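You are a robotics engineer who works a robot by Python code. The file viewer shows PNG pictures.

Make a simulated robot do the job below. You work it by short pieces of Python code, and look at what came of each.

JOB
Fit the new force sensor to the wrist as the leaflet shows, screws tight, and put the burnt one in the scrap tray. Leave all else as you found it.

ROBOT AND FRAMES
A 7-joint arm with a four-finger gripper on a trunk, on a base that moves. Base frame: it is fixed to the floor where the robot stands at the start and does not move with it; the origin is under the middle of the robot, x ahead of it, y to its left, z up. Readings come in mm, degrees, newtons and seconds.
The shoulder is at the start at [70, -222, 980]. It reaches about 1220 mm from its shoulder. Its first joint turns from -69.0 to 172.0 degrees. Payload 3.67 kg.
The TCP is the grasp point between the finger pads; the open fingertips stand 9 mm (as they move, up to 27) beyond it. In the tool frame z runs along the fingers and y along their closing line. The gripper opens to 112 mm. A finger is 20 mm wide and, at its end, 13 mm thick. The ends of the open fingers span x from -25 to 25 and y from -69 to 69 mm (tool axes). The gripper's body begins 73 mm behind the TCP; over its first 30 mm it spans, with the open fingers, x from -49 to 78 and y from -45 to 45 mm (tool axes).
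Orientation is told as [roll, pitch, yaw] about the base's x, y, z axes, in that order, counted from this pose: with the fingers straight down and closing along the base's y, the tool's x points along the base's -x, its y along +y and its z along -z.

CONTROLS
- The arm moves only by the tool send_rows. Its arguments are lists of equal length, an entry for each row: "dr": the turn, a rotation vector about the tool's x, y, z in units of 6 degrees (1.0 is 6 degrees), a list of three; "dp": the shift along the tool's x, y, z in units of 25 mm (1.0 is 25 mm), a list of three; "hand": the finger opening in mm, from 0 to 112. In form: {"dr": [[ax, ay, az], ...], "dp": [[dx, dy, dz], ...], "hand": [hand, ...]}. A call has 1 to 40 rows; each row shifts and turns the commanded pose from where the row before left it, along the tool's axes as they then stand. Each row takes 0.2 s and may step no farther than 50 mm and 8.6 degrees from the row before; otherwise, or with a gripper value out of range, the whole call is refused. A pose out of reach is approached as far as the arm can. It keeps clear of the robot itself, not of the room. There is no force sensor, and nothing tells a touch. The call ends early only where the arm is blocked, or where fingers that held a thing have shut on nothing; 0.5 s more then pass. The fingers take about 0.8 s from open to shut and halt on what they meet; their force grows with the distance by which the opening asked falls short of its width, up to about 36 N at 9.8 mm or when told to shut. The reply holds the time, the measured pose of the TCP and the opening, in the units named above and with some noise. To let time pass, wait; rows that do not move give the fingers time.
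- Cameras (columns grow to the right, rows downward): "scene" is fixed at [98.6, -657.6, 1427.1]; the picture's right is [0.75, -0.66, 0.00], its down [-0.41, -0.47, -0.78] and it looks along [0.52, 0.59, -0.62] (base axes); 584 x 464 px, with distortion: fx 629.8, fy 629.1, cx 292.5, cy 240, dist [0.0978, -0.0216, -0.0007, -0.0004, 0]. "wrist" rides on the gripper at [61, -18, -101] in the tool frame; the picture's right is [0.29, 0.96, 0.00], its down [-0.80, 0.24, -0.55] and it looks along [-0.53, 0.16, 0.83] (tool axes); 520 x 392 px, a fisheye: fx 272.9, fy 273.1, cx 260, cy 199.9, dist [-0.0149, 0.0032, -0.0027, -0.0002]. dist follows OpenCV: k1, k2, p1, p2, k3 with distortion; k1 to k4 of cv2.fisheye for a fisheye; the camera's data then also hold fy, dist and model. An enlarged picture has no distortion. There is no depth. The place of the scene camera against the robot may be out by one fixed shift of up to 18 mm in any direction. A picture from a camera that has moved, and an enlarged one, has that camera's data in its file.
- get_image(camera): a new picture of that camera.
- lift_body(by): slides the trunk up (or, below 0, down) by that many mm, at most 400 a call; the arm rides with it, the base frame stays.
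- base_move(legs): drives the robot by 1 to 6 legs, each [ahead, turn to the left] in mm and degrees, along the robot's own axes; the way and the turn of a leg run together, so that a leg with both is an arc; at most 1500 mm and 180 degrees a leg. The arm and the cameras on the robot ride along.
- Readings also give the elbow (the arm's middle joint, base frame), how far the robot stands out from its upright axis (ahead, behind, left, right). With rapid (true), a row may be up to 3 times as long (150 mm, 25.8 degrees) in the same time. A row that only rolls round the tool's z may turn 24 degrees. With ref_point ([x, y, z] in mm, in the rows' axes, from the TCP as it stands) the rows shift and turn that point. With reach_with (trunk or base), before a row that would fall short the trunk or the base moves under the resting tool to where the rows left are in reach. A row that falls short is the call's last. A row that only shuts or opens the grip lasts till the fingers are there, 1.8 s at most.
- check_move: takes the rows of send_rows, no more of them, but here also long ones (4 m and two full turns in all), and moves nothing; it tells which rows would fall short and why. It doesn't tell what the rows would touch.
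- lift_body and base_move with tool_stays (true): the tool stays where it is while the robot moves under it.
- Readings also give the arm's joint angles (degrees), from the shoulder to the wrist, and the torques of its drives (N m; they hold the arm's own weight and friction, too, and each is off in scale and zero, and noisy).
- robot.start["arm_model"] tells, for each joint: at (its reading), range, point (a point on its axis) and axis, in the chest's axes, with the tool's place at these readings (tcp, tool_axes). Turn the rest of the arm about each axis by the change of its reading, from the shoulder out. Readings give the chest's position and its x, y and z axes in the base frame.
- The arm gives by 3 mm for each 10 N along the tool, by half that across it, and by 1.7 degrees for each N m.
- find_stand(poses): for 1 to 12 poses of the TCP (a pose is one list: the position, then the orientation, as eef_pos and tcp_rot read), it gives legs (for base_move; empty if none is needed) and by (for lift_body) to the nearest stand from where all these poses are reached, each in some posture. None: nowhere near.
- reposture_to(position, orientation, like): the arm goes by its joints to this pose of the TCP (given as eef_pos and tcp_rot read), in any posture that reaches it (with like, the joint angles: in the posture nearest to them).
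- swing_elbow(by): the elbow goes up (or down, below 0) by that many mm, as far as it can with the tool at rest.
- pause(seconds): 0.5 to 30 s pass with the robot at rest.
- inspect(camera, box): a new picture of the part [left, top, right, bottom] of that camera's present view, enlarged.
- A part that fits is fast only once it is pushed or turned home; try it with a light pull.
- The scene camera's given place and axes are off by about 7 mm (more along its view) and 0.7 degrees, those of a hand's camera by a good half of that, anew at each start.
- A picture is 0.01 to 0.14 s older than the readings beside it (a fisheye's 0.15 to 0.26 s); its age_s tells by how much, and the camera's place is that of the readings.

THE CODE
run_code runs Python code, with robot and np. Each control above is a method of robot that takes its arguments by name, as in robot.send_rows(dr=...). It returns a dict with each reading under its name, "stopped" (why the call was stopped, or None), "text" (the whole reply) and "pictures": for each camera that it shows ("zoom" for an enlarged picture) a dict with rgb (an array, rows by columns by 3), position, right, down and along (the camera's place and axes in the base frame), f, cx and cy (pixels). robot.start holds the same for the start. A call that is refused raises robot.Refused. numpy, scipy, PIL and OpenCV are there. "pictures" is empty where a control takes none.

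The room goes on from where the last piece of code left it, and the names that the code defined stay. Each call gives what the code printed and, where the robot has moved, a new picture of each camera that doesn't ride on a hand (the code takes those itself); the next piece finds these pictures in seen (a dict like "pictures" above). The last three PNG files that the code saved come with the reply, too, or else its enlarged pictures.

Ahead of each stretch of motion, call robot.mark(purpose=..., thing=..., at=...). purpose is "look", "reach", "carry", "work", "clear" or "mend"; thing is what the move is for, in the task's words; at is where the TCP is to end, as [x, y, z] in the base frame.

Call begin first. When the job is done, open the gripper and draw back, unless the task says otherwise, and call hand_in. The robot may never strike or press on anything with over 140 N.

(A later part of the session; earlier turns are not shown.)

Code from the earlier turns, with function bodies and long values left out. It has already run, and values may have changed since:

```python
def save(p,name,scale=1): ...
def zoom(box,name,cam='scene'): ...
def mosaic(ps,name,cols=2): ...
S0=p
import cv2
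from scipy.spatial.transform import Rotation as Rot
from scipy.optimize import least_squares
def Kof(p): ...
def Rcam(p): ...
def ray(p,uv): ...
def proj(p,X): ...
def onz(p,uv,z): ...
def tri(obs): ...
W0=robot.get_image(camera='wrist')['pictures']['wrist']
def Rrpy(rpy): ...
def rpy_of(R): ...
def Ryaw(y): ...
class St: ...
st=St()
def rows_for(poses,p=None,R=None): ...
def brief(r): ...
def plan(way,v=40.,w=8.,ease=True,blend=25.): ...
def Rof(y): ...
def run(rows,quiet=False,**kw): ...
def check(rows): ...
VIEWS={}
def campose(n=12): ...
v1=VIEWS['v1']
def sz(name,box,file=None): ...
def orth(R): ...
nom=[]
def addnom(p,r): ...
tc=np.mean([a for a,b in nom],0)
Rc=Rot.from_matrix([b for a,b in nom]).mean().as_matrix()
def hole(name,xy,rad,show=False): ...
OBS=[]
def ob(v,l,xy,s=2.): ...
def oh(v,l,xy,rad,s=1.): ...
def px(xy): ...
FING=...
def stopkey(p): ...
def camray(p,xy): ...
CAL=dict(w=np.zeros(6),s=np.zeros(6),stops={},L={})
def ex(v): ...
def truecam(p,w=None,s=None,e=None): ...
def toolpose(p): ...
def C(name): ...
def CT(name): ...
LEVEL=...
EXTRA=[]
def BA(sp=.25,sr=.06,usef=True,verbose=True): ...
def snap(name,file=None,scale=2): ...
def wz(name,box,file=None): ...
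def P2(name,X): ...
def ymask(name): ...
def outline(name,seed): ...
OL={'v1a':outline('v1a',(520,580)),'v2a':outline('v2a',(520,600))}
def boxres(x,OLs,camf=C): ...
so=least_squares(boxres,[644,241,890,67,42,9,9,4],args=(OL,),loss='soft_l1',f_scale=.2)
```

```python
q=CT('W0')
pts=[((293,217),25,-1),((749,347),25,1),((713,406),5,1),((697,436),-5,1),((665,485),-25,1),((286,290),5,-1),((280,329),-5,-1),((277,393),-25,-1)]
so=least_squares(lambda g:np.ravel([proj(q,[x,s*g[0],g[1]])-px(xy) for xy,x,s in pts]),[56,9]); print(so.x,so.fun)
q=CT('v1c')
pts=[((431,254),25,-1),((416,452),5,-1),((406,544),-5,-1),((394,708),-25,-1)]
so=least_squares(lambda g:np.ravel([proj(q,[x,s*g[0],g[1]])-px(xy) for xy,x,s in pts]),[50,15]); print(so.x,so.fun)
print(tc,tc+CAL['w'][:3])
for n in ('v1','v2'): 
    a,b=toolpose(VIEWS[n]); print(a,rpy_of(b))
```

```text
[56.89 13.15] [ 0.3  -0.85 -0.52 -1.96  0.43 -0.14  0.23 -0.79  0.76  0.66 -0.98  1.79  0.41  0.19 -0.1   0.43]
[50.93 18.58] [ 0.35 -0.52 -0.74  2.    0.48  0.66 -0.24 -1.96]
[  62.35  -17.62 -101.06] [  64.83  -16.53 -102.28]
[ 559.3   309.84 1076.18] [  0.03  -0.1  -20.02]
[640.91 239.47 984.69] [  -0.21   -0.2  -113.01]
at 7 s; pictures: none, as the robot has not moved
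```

```python
tc=np.array([61.2,-17.8,-101.]); CAL['w']=np.array([3.6,1.2,-4,-.35,.06,-.23])
for n,p in VIEWS.items():
    if n.startswith('v1'): p['rd']=(np.array([558.8,309.4,1076.1]),Rrpy([.1,-.1,-20]))
    if n.startswith('v2'): p['rd']=(np.array([641.9,238.2,985.8]),Rrpy([-.3,-.2,-113.1]))
W0['rd']=(np.array(robot.start['eef_pos']),Rrpy(robot.start['tcp_rot']))
WRD=.6
def prior(p):
    if p.get('_w')!=WRD:
        Rt=orth(Rcam(p))@Rc.T; pt=np.array(p['position'])-Rt@tc
        p['_pr']=(pt*(1-WRD)+p['rd'][0]*WRD,Rot.from_matrix([Rt,p['rd'][1]]).mean([1-WRD,WRD]).as_matrix()); p['_w']=WRD
    return p['_pr']
def truecam(p,w=None,s=None,e=None):
    if p.get('scene'):
        s=CAL['s'] if s is None else s
        return np.array(p['position'],float)+s[:3],orth(Rcam(p))@ex(s[3:])
    w=CAL['w'] if w is None else w
    if e is None: e=CAL['stops'].get(stopkey(p),np.zeros(6))
    pt,Rt=prior(p); Rt=ex(e[3:])@Rt; pt=pt+e[:3]
    return pt+Rt@(tc+w[:3]),Rt@ex(w[3:])@Rc
def toolpose(p):
    if isinstance(p,str): p=VIEWS[p]
    e=CAL['stops'].get(stopkey(p),np.zeros(6)); pt,Rt=prior(p)
    return pt+e[:3],ex(e[3:])@Rt
def BA(sp=.5,sr=.08,verbose=True):
    cnt={}
    for v,l,xy,s in OBS: cnt.setdefault(l,set()).add(stopkey(VIEWS[v]))
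    names=[l for l in cnt if len(cnt[l])>1]; O=[o for o in OBS if o[1] in names]
    keys=list(dict.fromkeys(stopkey(VIEWS[v]) for v,*_ in O if not VIEWS[v].get('scene')))
    L0=[CAL['L'][l] if l in CAL['L'] else tri([(C(v),px(xy)) for v,ll,xy,s in O if ll==l])[0] for l in names]
    rays=np.array([camray(VIEWS[v],xy) for v,l,xy,s in O]); sig=np.array([np.hypot(s/2/VIEWS[v]['f'],1e-4) for v,l,xy,s in O])
    li=np.array([names.index(o[1]) for o in O]); rep={}; repn={}
    for v,*_ in O: rep.setdefault(stopkey(VIEWS[v]),VIEWS[v]); repn.setdefault(stopkey(VIEWS[v]),v)
    rk=list(rep); ci=np.array([rk.index(stopkey(VIEWS[o[0]])) for o in O])
    fr=np.array([camray(VIEWS[v],xy) for v,xy,_,_ in FING])
    def unpack(x): return x[:6],x[6:12],x[12:16],x[16:16+6*len(keys)].reshape(-1,6),x[16+6*len(keys):].reshape(-1,3)
    def f(x,det=False):
        w,s,g,E,L=unpack(x)
        cams=[truecam(rep[k],w,s,None if rep[k].get('scene') else E[keys.index(k)]) for k in rk]
        o=np.array([c[0] for c in cams])[ci];R=np.array([c[1] for c in cams])[ci]
        d=np.einsum('nij,ni->nj',R,L[li]-o); dist=np.linalg.norm(d,axis=1); d/=dist[:,None]
        r=(d-rays)/sig[:,None]
        xs={'a':g[0],'b':g[1],'-b':-g[1],'-a':-g[0]}
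        F=np.array([[xs[k],sg*g[2],g[3]] for _,_,k,sg in FING]); dd=(F-tc-w[:3])@(ex(w[3:])@Rc); dd/=np.linalg.norm(dd,axis=1)[:,None]
        rf=(dd-fr)*135/.25
        if det: return np.linalg.norm(r,axis=1),np.linalg.norm(d-rays,axis=1)*dist,np.linalg.norm(dd-fr,axis=1)*135
        lv=[]
        for grp in LEVEL:
            z=np.array([L[names.index(l),2] for l in grp if l in names])
            if len(z): lv+=list((z-z.mean())/.15)
        LD=dict(zip(names,L))
        for fn in EXTRA: lv+=list(fn(LD))
        return np.r_[r.ravel(),rf.ravel(),lv,w[:3]/3,w[3:]/.4,s[:3]/15,s[3:]/.7,(E[:,:3]/sp).ravel(),(E[:,3:]/sr).ravel(),(g-[24.7,5,35,22.3])/[.4,.5,.6,.5]]
    x0=np.r_[CAL['w'],CAL['s'],25,5,35,22,np.ravel([CAL['stops'].get(k,np.zeros(6)) for k in keys]),np.ravel(L0)]
    so=least_squares(f,x0,loss='soft_l1',f_scale=2.,x_scale='jac',ftol=1e-5,max_nfev=25)
    w,s,g,E,L=unpack(so.x); sd=np.sqrt(np.diag(np.linalg.inv(so.jac.T@so.jac))); sw,ss,sg,sE,sL=unpack(sd)
    CAL.update(w=w,s=s,g=g,stops=dict(zip(keys,E)),L=dict(zip(names,L)),sL=dict(zip(names,sL)))
    a,b,c=f(so.x,True)
    print('cost',round(so.cost,1),'n',len(O),'w',w,'+-',sw,'\ns',s,'+-',ss,'g',g)
    for o,aa,bb in zip(O,a,b):
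        if aa>2.5: print('  res',o[0],o[1],round(aa,1),round(bb,2))
    if verbose:
        for k in keys:
            p=rep[k]; P,R=toolpose(p); Rt=orth(Rcam(p))@Rc.T; rv=lambda Q:Rot.from_matrix(Q@R.T).as_rotvec(degrees=True)
            print(repn[k],'rd',p['rd'][0]-P,rv(p['rd'][1]),'cam',p['position']-Rt@tc-P,rv(Rt),'cmd',p['cmd'][0]-P,rv(p['cmd'][1]))
        for n,l,q in zip(names,L,sL):
            if verbose is True or n in verbose: print(n,l,q)
BA(verbose=['h1','h2','bkA','pF','pB','rkA0'])
so=least_squares(boxres,[644,241,890,67,42,9,9,4],args=(OL,),loss='soft_l1',f_scale=.2); print(so.x); H=so.x
D=onz(C('v1a'),px((589,440)),CAL['L']['bkA'][2]); print(D)
tgt=np.r_[H[:2],H[2]+9]
robot.mark(purpose='reach',thing='screwdriver',at=tgt.tolist())
run(plan([(tgt,H[3]-180,42)],v=28))
snap('v4','a.png');
```

```text
cost 10.1 n 47 w [ 3.08  1.74 -3.83 -0.23  0.02 -0.19] +- [0.76 0.47 1.22 0.13 0.15 0.15] 
s [-10.35   6.29 -15.46  -0.02  -0.46  -0.16] +- [5.01 7.82 4.83 0.19 0.3  0.26] g [24.75  4.93 34.67 22.37]
v1a rd [ 0.17 -0.23 -0.19] [ 0.03 -0.    0.07] cam [-0.34  0.79 -0.07] [-0.04  0.01  0.1 ] cmd [ 1.37  0.37 -1.29] [-0.03  0.13  0.07]
v2b rd [ 0.17 -1.07  0.55] [ 0.01  0.04 -0.09] cam [-0.2   1.18 -0.51] [-0.02 -0.04 -0.05] cmd [ 0.27 -0.27 -0.25] [ 0.08 -0.32  0.01]
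h2 [596.08 125.53 825.44] [0.67 1.15 1.94]
h1 [613.39 167.12 825.43] [0.61 0.91 1.94]
rkA0 [649.96 292.62 800.71] [0.78 0.69 2.41]
bkA [636.08 260.12 844.17] [0.62 0.63 1.78]
pF [ 582.05 -131.94  908.68] [1.41 2.73 1.84]
pB [ 613.41 -153.58  908.67] [1.46 2.93 1.84]
[643.75 239.84 887.77  67.19  41.84   8.87   9.82   4.95]
[644.73 240.52 844.17]
t 8.2 pos [644.6, 239.6, 896.9] rot [-0.1, 0.0, -112.8] gap 41.2 stop None 
  q [121.1, 2.5, 69.8, 91.6, 122.1, 73.2, 11.4] tq [40.92, 6.96, 16.44, -10.52, 0.18, -0.58, 0.13] elbow [525.8, -211.0, 1237.2] chest [-0.6, -0.1, 979.8]
  cmd [643.75 239.84 896.77] -112.81
at 8 s; pictures: scene, a.png
```

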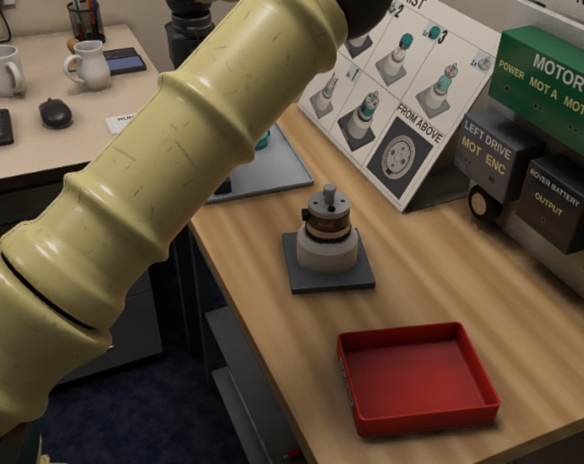

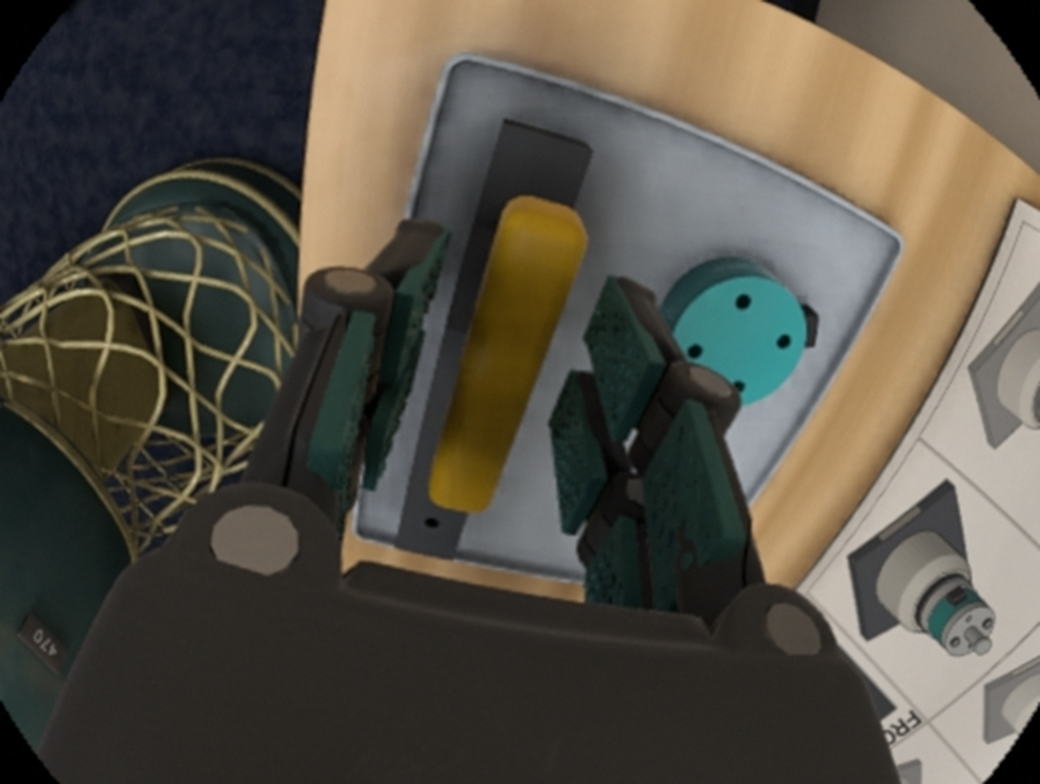

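```python
wz('v4a',[165,50,335,285],'a.png');wz('v4b',[325,118,415,208],'b.png');wz('v4c',[172,215,262,305],'c.png')
def auto(v,l,rmm=2.9,s=1.,show=False):
    X=CAL['L'][l]; q=C(v); e=P2(v,X); rad=np.max([np.linalg.norm(P2(v,X+rmm*np.array([np.cos(a),np.sin(a),0]))-e) for a in np.arange(0,3.2,.4)])
    h=hole(v,e,rad); h=hole(v,h,rad); ob(v,l,h,s)
    print(v,l,np.round(h,1),'off mm',round(np.linalg.norm(h-e)/rad*rmm,2))
for l in ('nP','nL','nO'): auto('v4b',l)
auto('v4c','h2')
for l in ('rkA','rkB','bkA','bkB','rkC','rkD'): print(l,P2('v4a',CAL['L'][l]))
```

```text
v4b nP [704.5 626.7] off mm 0.74
v4b nL [484.8 439.6] off mm 0.8
v4b nO [223.9 688. ] off mm 0.97
v4c h2 [543.  500.5] off mm 1.29
rkA [539.54  93.03]
rkB [731.15 158.  ]
bkA [473.96 363.32]
bkB [432.51 536.83]
rkC [318.6  980.69]
rkD [ 437.88 1004.38]
at 8 s; pictures: a.png, b.png, c.png
```

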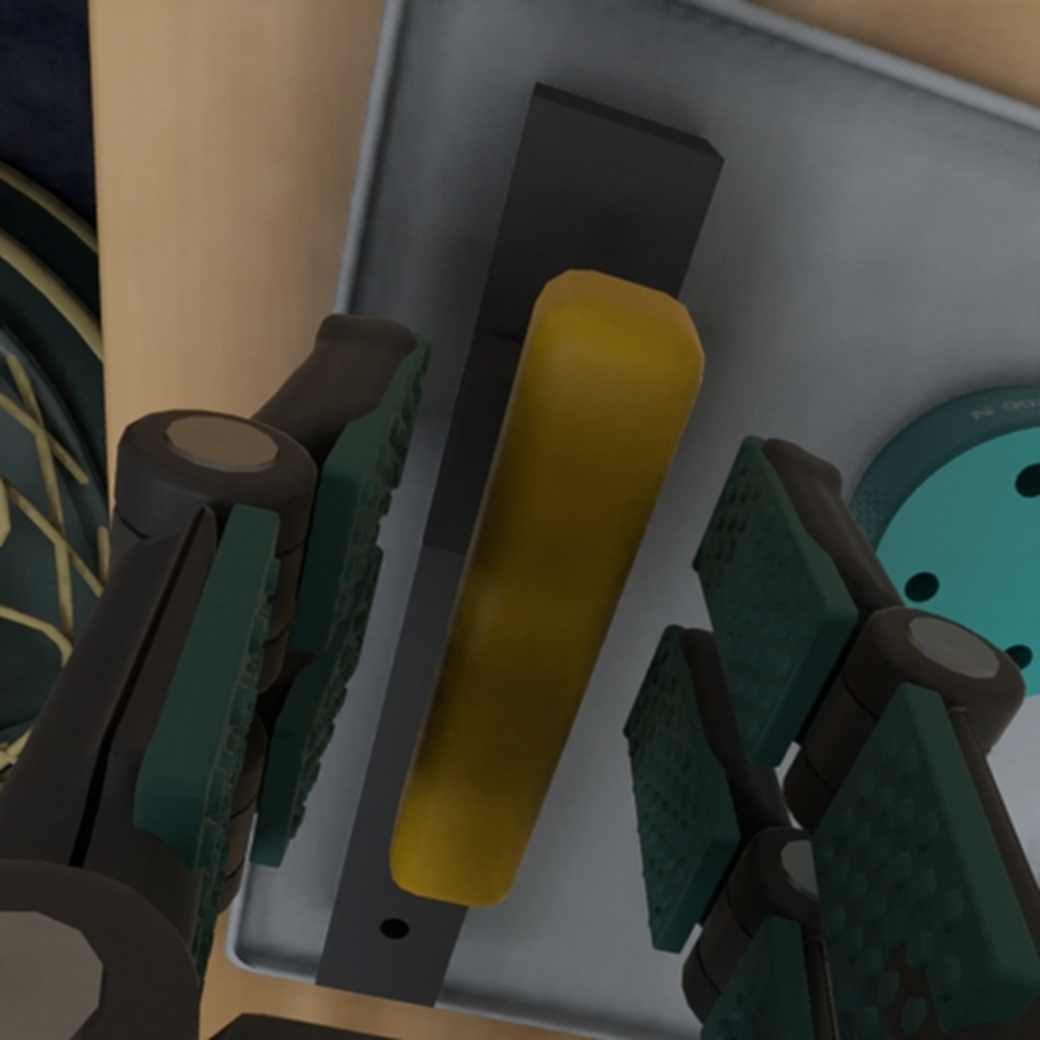

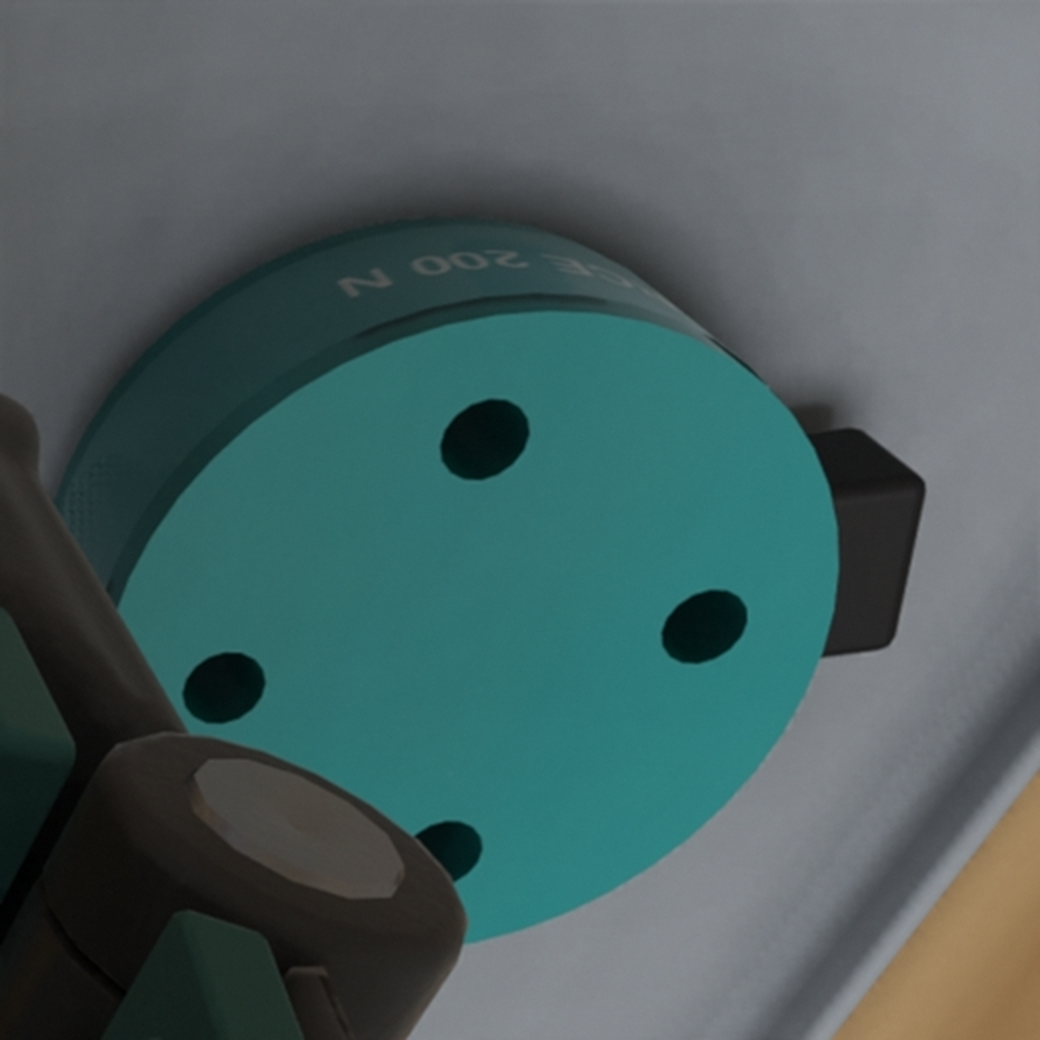

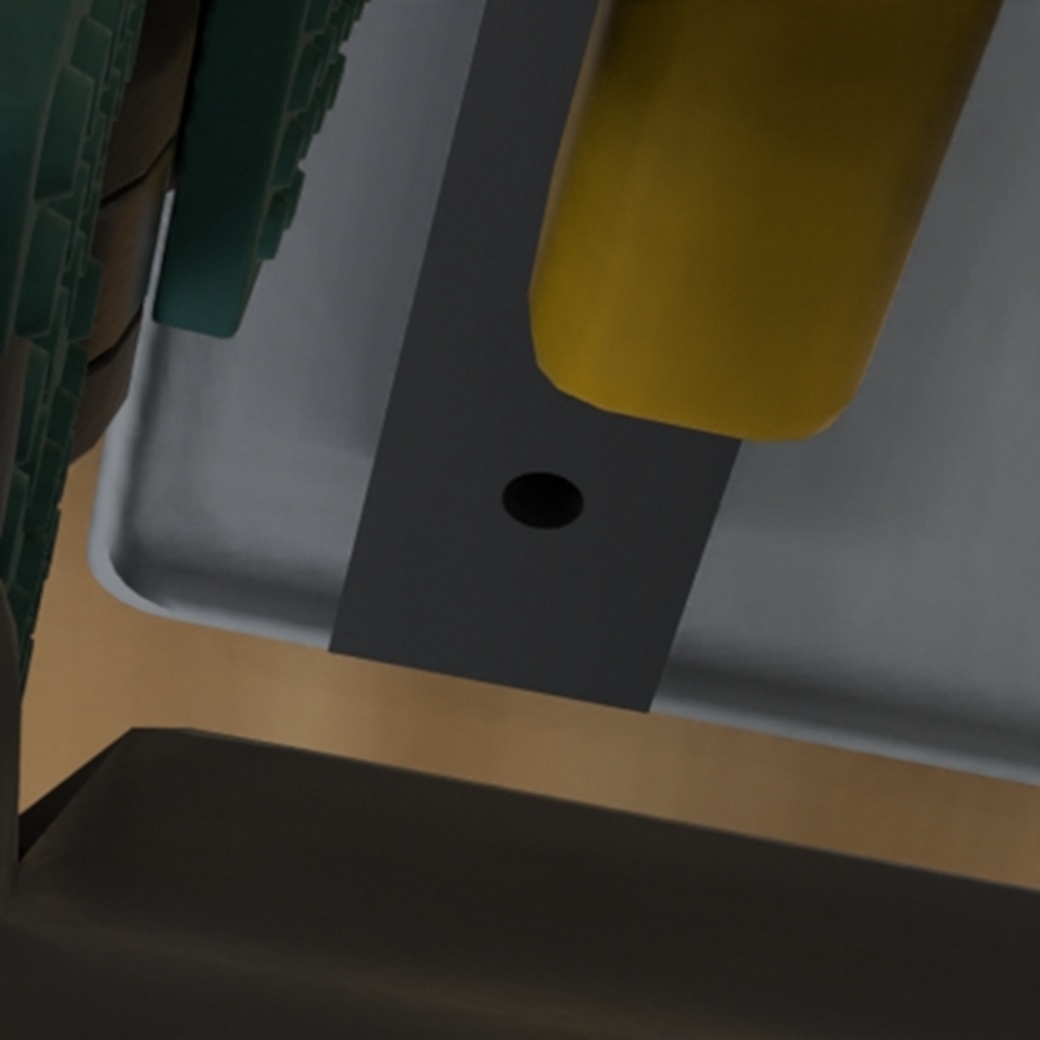

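```python
ob('v4a','rkA',(532,96));ob('v4a','rkB',(724,160));ob('v4a','rkA0',(537,83));ob('v4c','rkC',(328,650));ob('v4c','rkD',(649,712));ob('v4a','bkB',(424,543),3)
BA(verbose=['h1','h2','bkA','pF','pB','rkA0'])
OL['v4a']=outline('v4a',(550,600))
so=least_squares(boxres,H,args=(OL,),loss='soft_l1',f_scale=.2); print(so.x,np.std(so.fun)); H=so.x
D=onz(C('v1a'),px((589,440)),CAL['L']['bkA'][2]); print(D)
P,R=toolpose('v4a'); print(R.T@(H[:3]-P),R.T@(D-P),rpy_of(R))
```

```text
cost 12.4 n 57 w [ 3.12  1.84 -3.72 -0.2  -0.01 -0.18] +- [0.68 0.46 1.13 0.13 0.12 0.15] 
s [ -7.2   10.11 -17.34   0.    -0.52  -0.15] +- [4.15 7.08 4.4  0.18 0.3  0.26] g [24.74  4.92 34.64 22.37]
v1a rd [ 0.14 -0.2  -0.12] [ 0.03 -0.01  0.05] cam [-0.36  0.82  0.01] [-0.04  0.    0.08] cmd [ 1.34  0.4  -1.22] [-0.03  0.12  0.05]
v2b rd [ 0.64 -0.99  0.3 ] [ 0.02  0.03 -0.12] cam [ 0.26  1.26 -0.76] [-0.01 -0.05 -0.07] cmd [ 0.74 -0.19 -0.5 ] [ 0.09 -0.32 -0.01]
v4b rd [ 0.13 -0.84  0.32] [ 0.03 -0.03  0.05] cam [-1.23  1.   -0.02] [-0.04  0.05  0.01] cmd [-0.72 -0.6   0.19] [-0.01 -0.12  0.04]
h2 [595.83 126.23 827.05] [0.58 0.9  1.46]
h1 [613.   167.64 827.03] [0.52 0.74 1.46]
rkA0 [649.09 292.56 803.  ] [0.54 0.59 1.79]
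bkA [635.5  260.25 845.83] [0.52 0.58 1.42]
pF [ 581.85 -130.24  909.92] [1.36 2.24 1.56]
pB [ 613.04 -151.76  909.91] [1.4  2.43 1.56]
[643.13 240.07 888.97  67.23  41.61   8.76   9.56   4.76] 0.16966722320378388
[644.05 240.77 845.83]
[-0.85 -1.08  7.62] [ 0.18 -0.41 50.75] [  -0.12   -0.04 -112.85]
at 8 s; pictures: none, as the robot has not moved
```

```python
def grip(h,quiet=False): return run([(st.p,st.yaw,h)],quiet)
DRV_HOME=(st.p.copy(),st.yaw)
grip(0)
snap('v5'); wz('v5a',[165,50,335,285])
robot.mark(purpose='carry',thing='screwdriver',at=(st.p+[0,0,75]).tolist())
run(plan([(st.p+[0,0,75],None,None)],v=25))
snap('v6','a.png'); wz('v6a',[165,50,335,285],'b.png');
```

```text
t 8.7 pos [644.6, 239.6, 896.8] rot [-0.1, 0.0, -112.8] gap 17.2 stop None 
  q [121.1, 2.5, 69.8, 91.6, 122.1, 73.2, 11.4] tq [40.67, 7.57, 15.33, -11.2, 0.05, -0.29, 0.07] elbow [525.8, -211.0, 1237.2] chest [-0.5, 0.1, 979.8]
  cmd [643.75 239.84 896.77] -112.81
t 10.2 pos [643.8, 240.2, 971.5] rot [-0.1, 0.0, -112.8] gap 17.2 stop None 
  q [124.4, 3.2, 73.2, 88.5, 125.6, 78.8, 9.4] tq [40.21, 7.58, 15.76, -12.03, -0.01, -0.59, 0.16] elbow [504.9, -217.2, 1268.6] chest [-0.4, -0.0, 979.8]
  cmd [643.75 239.84 971.77] -112.81
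at 10 s; pictures: scene, a.png, b.png
```

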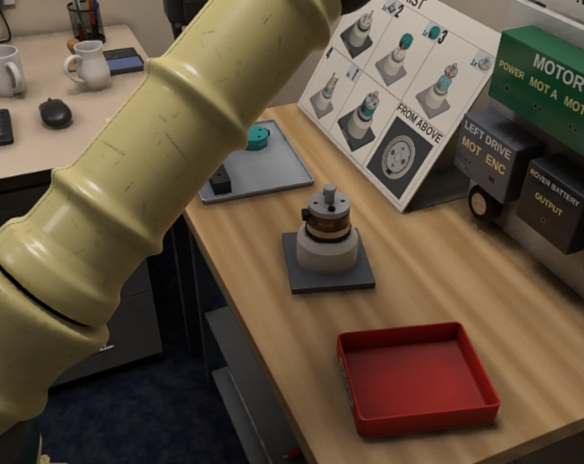

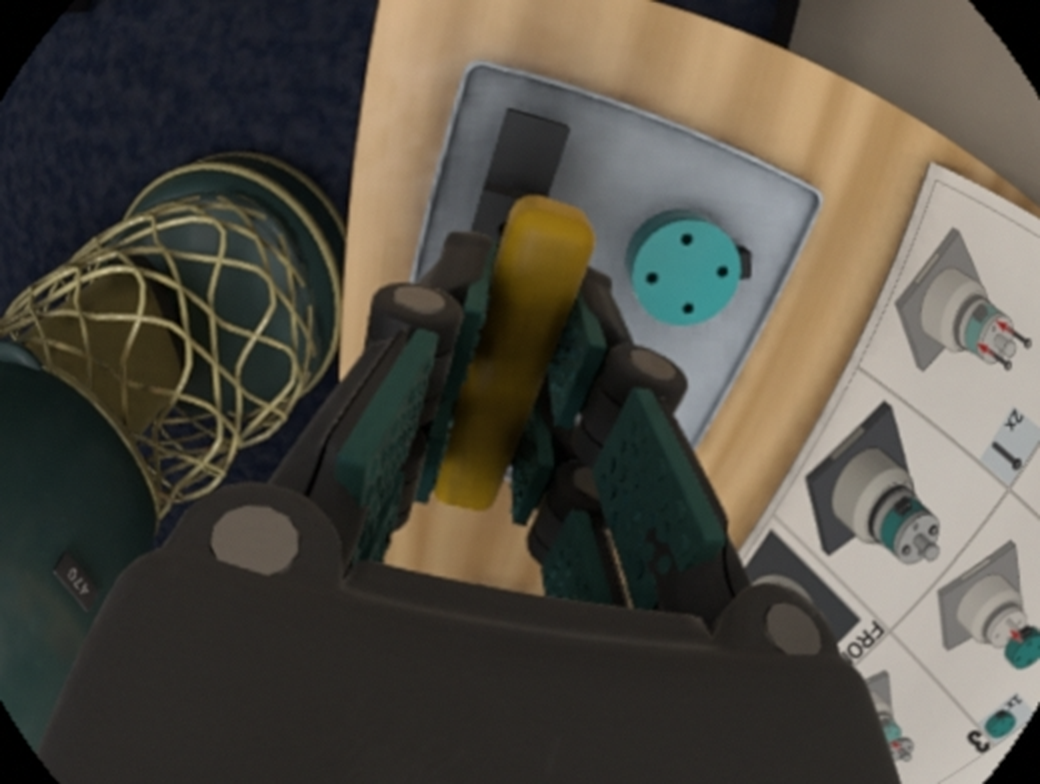

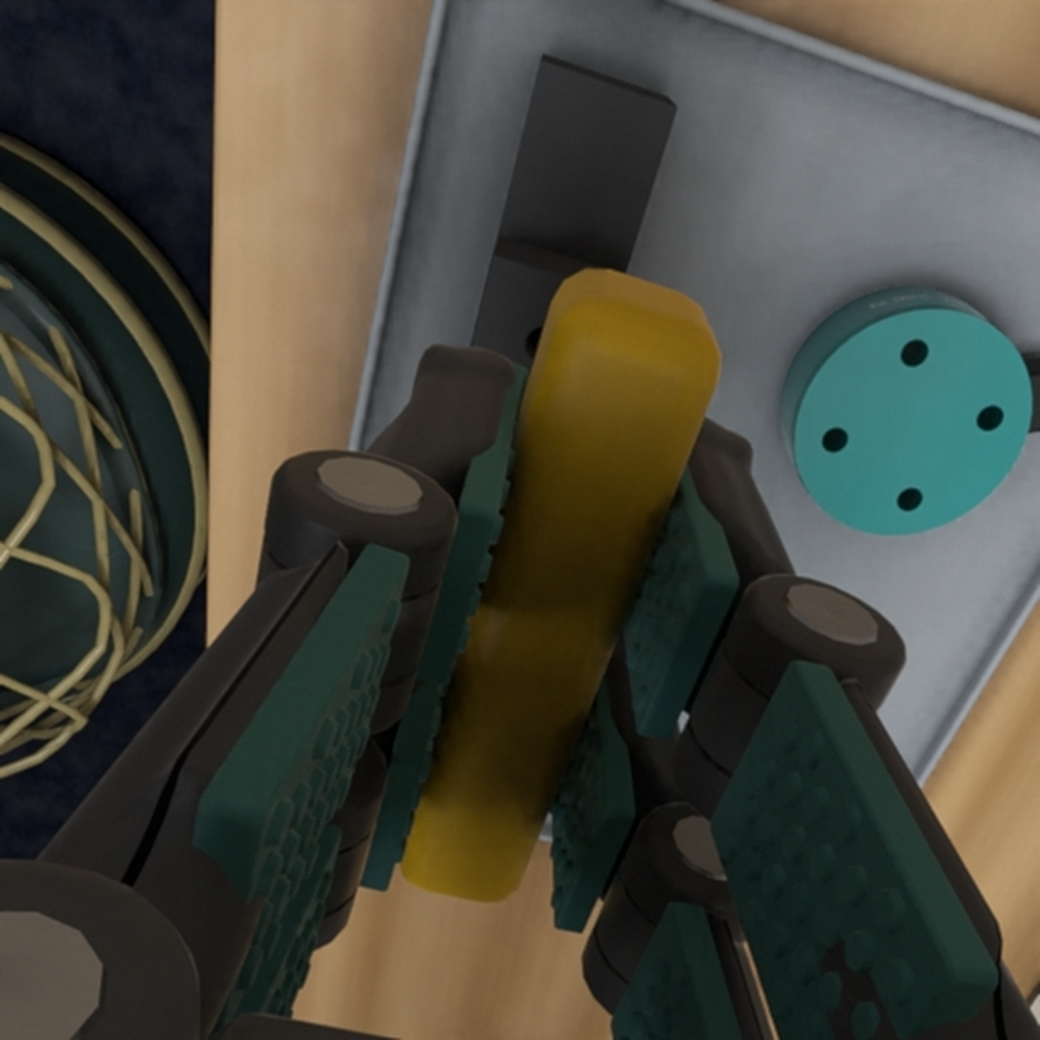

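```python
def wzat(name,X,half=45,file=None):
    if 'cur' not in VIEWS or VIEWS['cur'].get('t')!=st.last['time']: snap('cur')['t']=st.last['time']
    u=proj(C('cur'),X); u=np.clip(u,[half,half],[520-half,392-half]); return wz(name,[u[0]-half,u[1]-half,u[0]+half,u[1]+half],file)
L=CAL['L']; wzat('v6b',(L['nO']+L['nP'])/2)
for l in ('nP','nL','nO','nR'): auto('v6b',l)
ob('v6a','rkA',(540,62));ob('v6a','rkB',(677,107))
AM=robot.start['arm_model']; AX=np.array(AM['axis']);AX/=np.linalg.norm(AX,axis=1)[:,None]; PT=np.array(AM['point']); AT=np.array(AM['at']); RG=np.array(AM['range'])
def fk(q,cz=979.8):
    R=np.eye(3);t=np.array([-.5,0,cz]);pts=[];axs=[]
    for i in range(7):
        pts.append(R@PT[i]+t); axs.append(R@AX[i]); Q=ex(AX[i]*(q[i]-AT[i])); t=R@(PT[i]-Q@PT[i])+t; R=R@Q
    return R@np.array(AM['tcp'])+t,R@orth(np.array(AM['tool_axes']).T),np.array(pts),np.array(axs)
def follow(q,P,yaw0,yaw,cz0,cz,n=40):
    q=np.array(q,float); P0=fk(q,cz0)[0]
    for s in np.linspace(0,1,n+1)[1:]:
        for it in range(3):
            p,R,pts,axs=fk(q,cz0+(cz-cz0)*s); J=np.r_[np.cross(axs,p-pts).T,axs.T]
            e=np.r_[P0+(np.array(P)-P0)*s-p,Rot.from_matrix(Ryaw(yaw0+(yaw-yaw0)*s)@R.T).as_rotvec()]; q+=np.degrees(np.linalg.pinv(J)@e)
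    return q
def clear(q,cz,X):
    pts=fk(q,cz)[2]; o=np.array(S0['position']); d=np.array(X)-o; d/=np.linalg.norm(d); out=[]
    for a,b in((pts[1],pts[3]),(pts[3],pts[5])):
        S=a+np.linspace(0,1,50)[:,None]*(b-a)-o; out.append(np.linalg.norm(S-np.outer(S@d,d),axis=1).min())
    return np.round(out),np.round(pts[3])
q0=np.array(st.last['joint angles']); print(fk(q0)[0],st.last['eef_pos'])
print('pred',follow(AT,[642,239,985],0,-113,979.8,979.8))
for up in (0,100,200,300):
    cz=979.8+up; qa=follow(q0,st.p,st.yaw,st.yaw,979.8,cz)
    for nm,P,y,X in(('wrist',[587,-157,1005],-250,[587,-157,912]),('wrist low',[597,-141,915],-200,[597,-141,900]),('rack',[600,130,880],-113,[600,130,830])):
        q=follow(qa,P,st.yaw,y,cz,cz); print(up,nm,np.round(q),clear(q,cz,X),clear(q,cz,np.add(X,[0,0,90]))[0])
print('now',clear(q0,979.8,L['h2']),clear(q0,979.8,L['nO']))
```

```text
v6b nP [646.  536.6] off mm 1.43
v6b nL [461.9 377.8] off mm 1.39
v6b nO [267.7 589.5] off mm 1.4
v6b nR [450.2 734.4] off mm 1.41
[644.68 239.64 972.13] [643.8, 240.2, 971.5]
pred [126.2    3.02  72.44  88.29 127.44  78.69   8.67]
0 wrist [159.  31.  34. 118. 139.  66. 117.] (array([ 97., 123.]), array([ 262., -469., 1396.])) [ 80. 104.]
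0 wrist low [144.  36.  44. 121. 125.  65.  79.] (array([ 24., 106.]), array([ 344., -508., 1318.])) [ 0. 88.]
0 rack [124.  14.  68. 108. 119.  70.  15.] (array([  5., 191.]), array([ 503., -317., 1252.])) [ 25. 145.]
100 wrist [153.  28.  30. 123. 133.  55. 120.] (array([151., 217.]), array([ 307., -453., 1482.])) [133. 192.]
100 wrist low [139.  33.  38. 124. 117.  55.  83.] (array([ 91., 184.]), array([ 387., -487., 1397.])) [ 67. 125.]
100 rack [119.  12.  62. 110. 112.  62.  18.] (array([ 63., 224.]), array([ 529., -296., 1314.])) [ 34. 159.]
200 wrist [146.  25.  26. 126. 126.  44. 125.] (array([207., 253.]), array([ 364., -426., 1558.])) [188. 192.]
200 wrist low [131.  29.  33. 124. 109.  45.  89.] (array([157., 191.]), array([ 438., -455., 1465.])) [133. 125.]
200 rack [114.   8.  56. 109. 106.  55.  21.] (array([124., 229.]), array([ 553., -268., 1368.])) [ 96. 160.]
300 wrist [137.  21.  23. 125. 116.  34. 133.] (array([260., 253.]), array([ 430., -394., 1615.])) [241. 192.]
300 wrist low [123.  24.  29. 122.  99.  38.  96.] (array([218., 191.]), array([ 491., -421., 1513.])) [195. 125.]
300 rack [107.   5.  50. 106.  99.  49.  24.] (array([187., 229.]), array([ 573., -237., 1412.])) [159. 160.]
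now (array([ 55., 214.]), array([ 505., -216., 1266.])) (array([ 51., 172.]), array([ 505., -216., 1266.]))
at 10 s; pictures: 077_zoom.png
```

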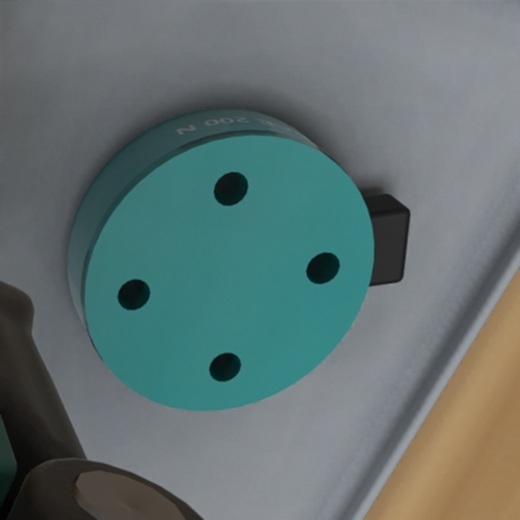

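```python
robot.mark(purpose='carry',thing='screwdriver',at=[580,-65,1040])
r=robot.lift_body(by=200,tool_stays=True); st.last=r; brief(r)
print(np.array(r['eef_pos'])-st.p)
if r['stopped'] is None and np.linalg.norm(np.array(r['eef_pos'])-st.p)<4:
    run(plan([((580,-65,1040),-200,None)]))
    snap('v7','a.png')
```

```text
t 13.7 pos [645.6, 240.1, 971.5] rot [-0.1, 0.0, -112.8] gap 17.2 stop None 
  q [115.0, 0.3, 63.6, 93.8, 116.1, 64.6, 14.3] tq [43.05, 5.46, 16.34, -8.97, 0.14, -0.36, 0.2] elbow [551.6, -193.5, 1383.1] chest [0.8, -0.2, 1178.3]
[ 1.85  0.26 -0.27]
t 16.9 pos [581.0, -65.9, 1039.7] rot [0.0, 0.3, 160.1] gap 17.2 stop None 
  q [140.0, 25.2, 42.0, 123.6, 122.6, 53.1, 87.7] tq [32.18, -7.04, 11.13, -10.55, 0.13, -0.4, 0.08] elbow [399.9, -418.5, 1534.3] chest [-0.4, -0.2, 1181.0]
  cmd [ 580.  -65. 1040.] -200.0
at 17 s; pictures: scene, a.png
```

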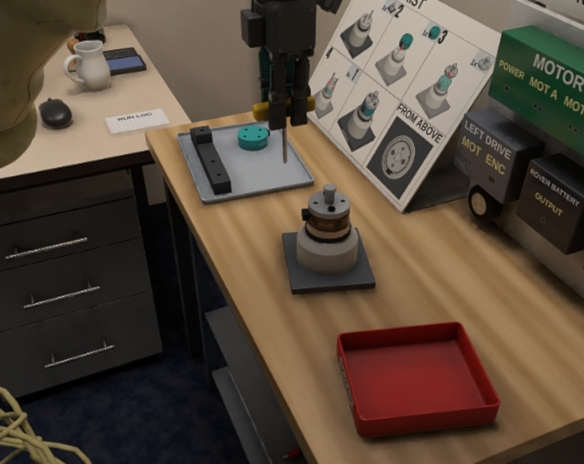

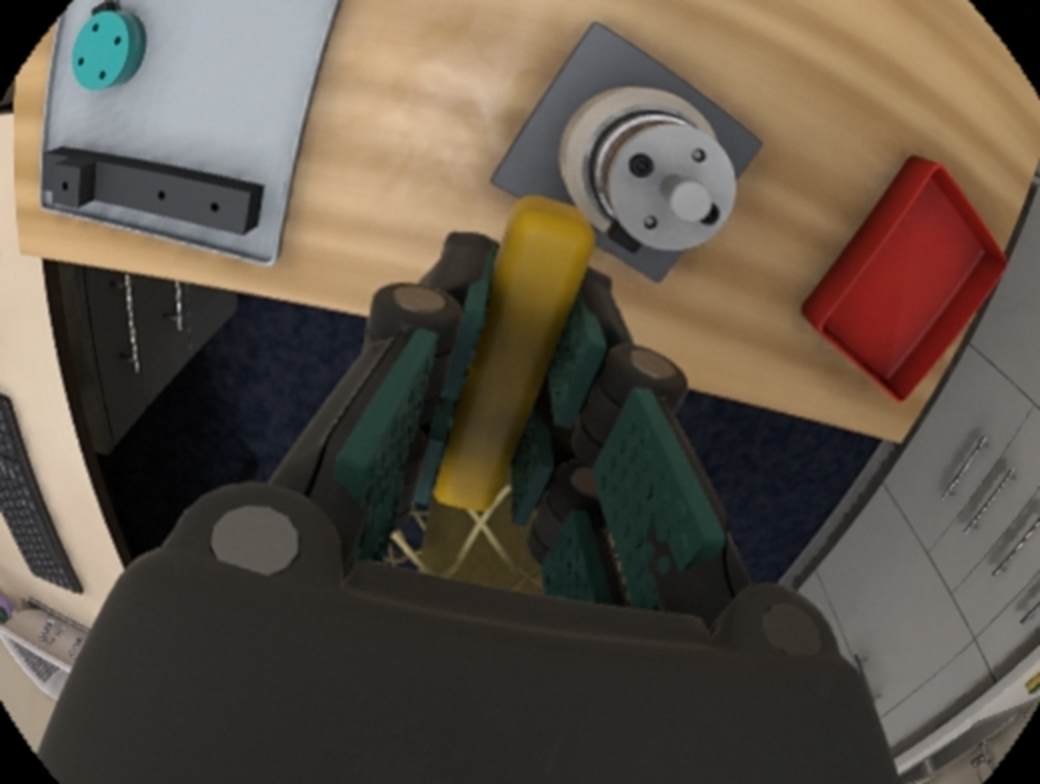

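```python
def sz(name,box,file=None):
    p=robot.inspect(camera='scene',box=[int(round(b)) for b in box])['pictures']['zoom']; p['scene']=True; VIEWS[name]=p
    if file: save(p,file,2)
    return p
wz('v7a',[293,48,380,135],'a.png')
wz('v7b',[10,0,150,140],'b.png')
sz('s7',[237,95,334,172],'c.png');
```

```text
at 17 s; pictures: a.png, b.png, c.png
```

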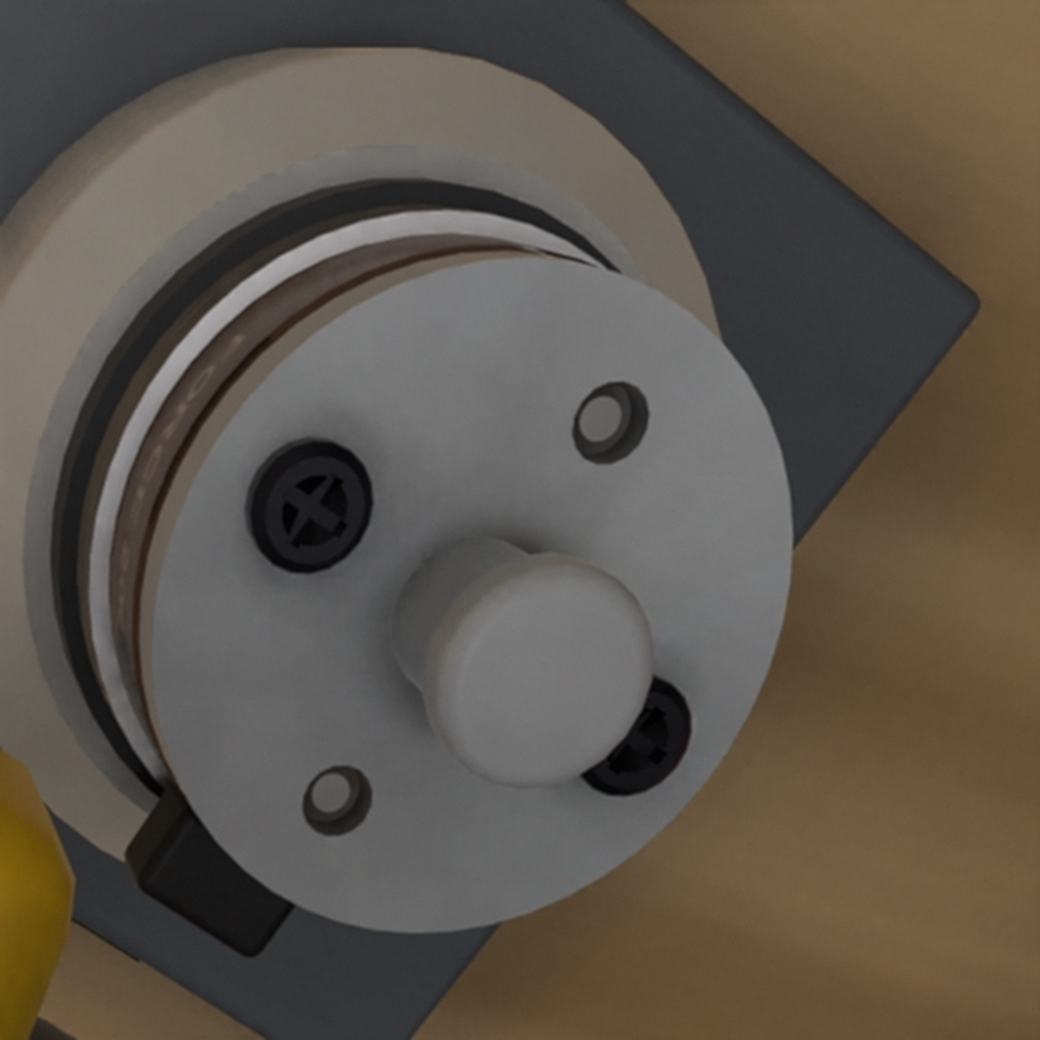

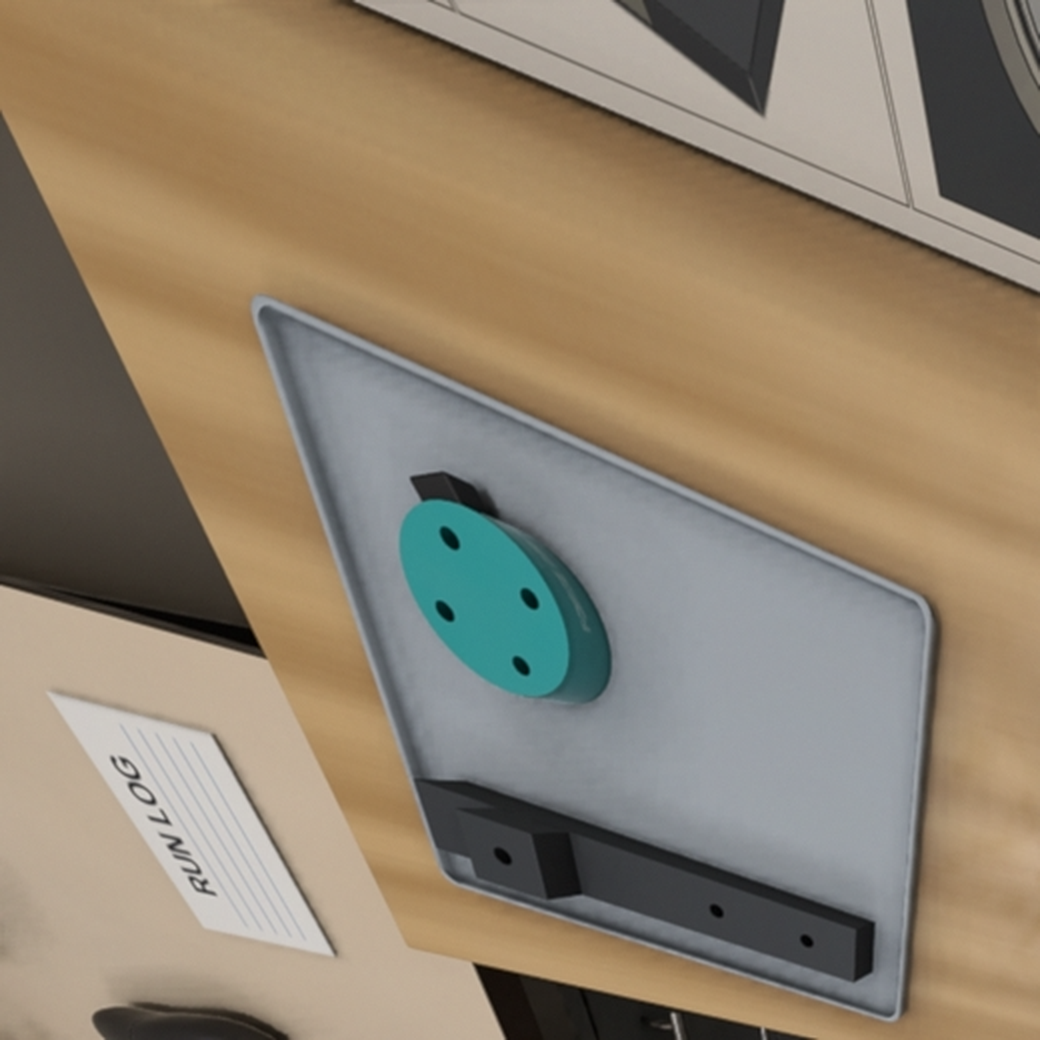

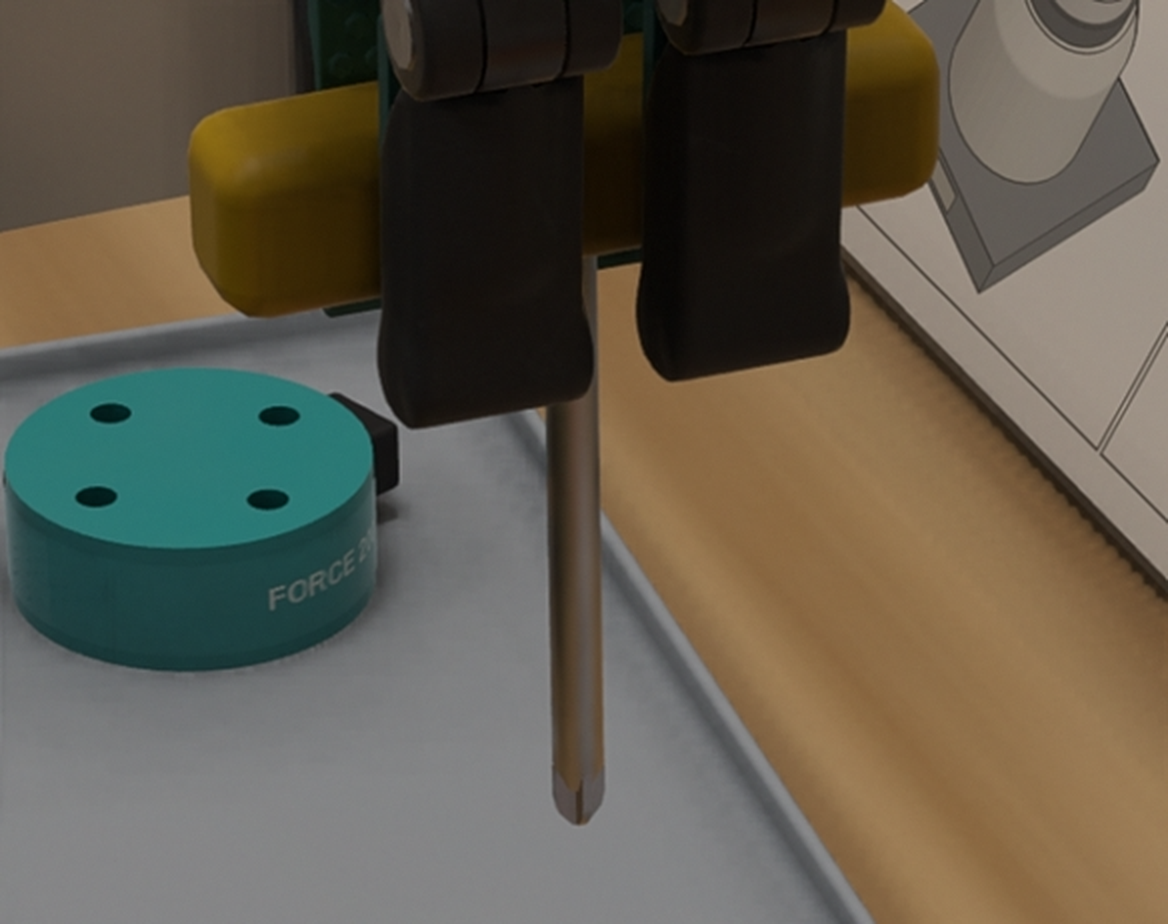

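```python
wz('v7c',[235,5,390,150],'a.png')
sz('sE',[175,118,285,203],'b.png')
def stack(cam,box,n=6):
    ps=[robot.inspect(camera=cam,box=[int(round(b)) for b in box])['pictures']['zoom'] for i in range(n)]
    p=ps[0]; p['rgb']=np.mean([q['rgb'].astype(np.float32) for q in ps],0)
    if cam=='scene': p['scene']=True
    else: p['rd']=(np.array(st.last['eef_pos']),Rrpy(st.last['tcp_rot'])); p['cmd']=(st.p.copy(),st.R.copy())
    return p
def crop(p,xy,half,size=520,gam=.55):
    if isinstance(p,str): p=VIEWS[p]
    x,y=np.array(xy)/2; h=half/2; k=size/(2*h)
    M=np.array([[k,0,-(x-h-.5)*k-.5],[0,k,-(y-h-.5)*k-.5]])
    a=cv2.warpAffine(p['rgb'].astype(np.float32),M,(size,size),flags=cv2.INTER_CUBIC)
    return dict(rgb=(np.clip(a/255,0,1)**gam*255))
VIEWS['sA2']=stack('scene',[281,172,378,249]); VIEWS['s7s']=stack('scene',[237,95,334,172]); VIEWS['v7s']=stack('wrist',[293,48,380,135])
mosaic([crop('sA2',(609,438),65),crop('s7s',(575,780),65),crop('v7s',(318,425),104)],'c.png',3)
```

```text
at 17 s; pictures: a.png, b.png, c.png
```

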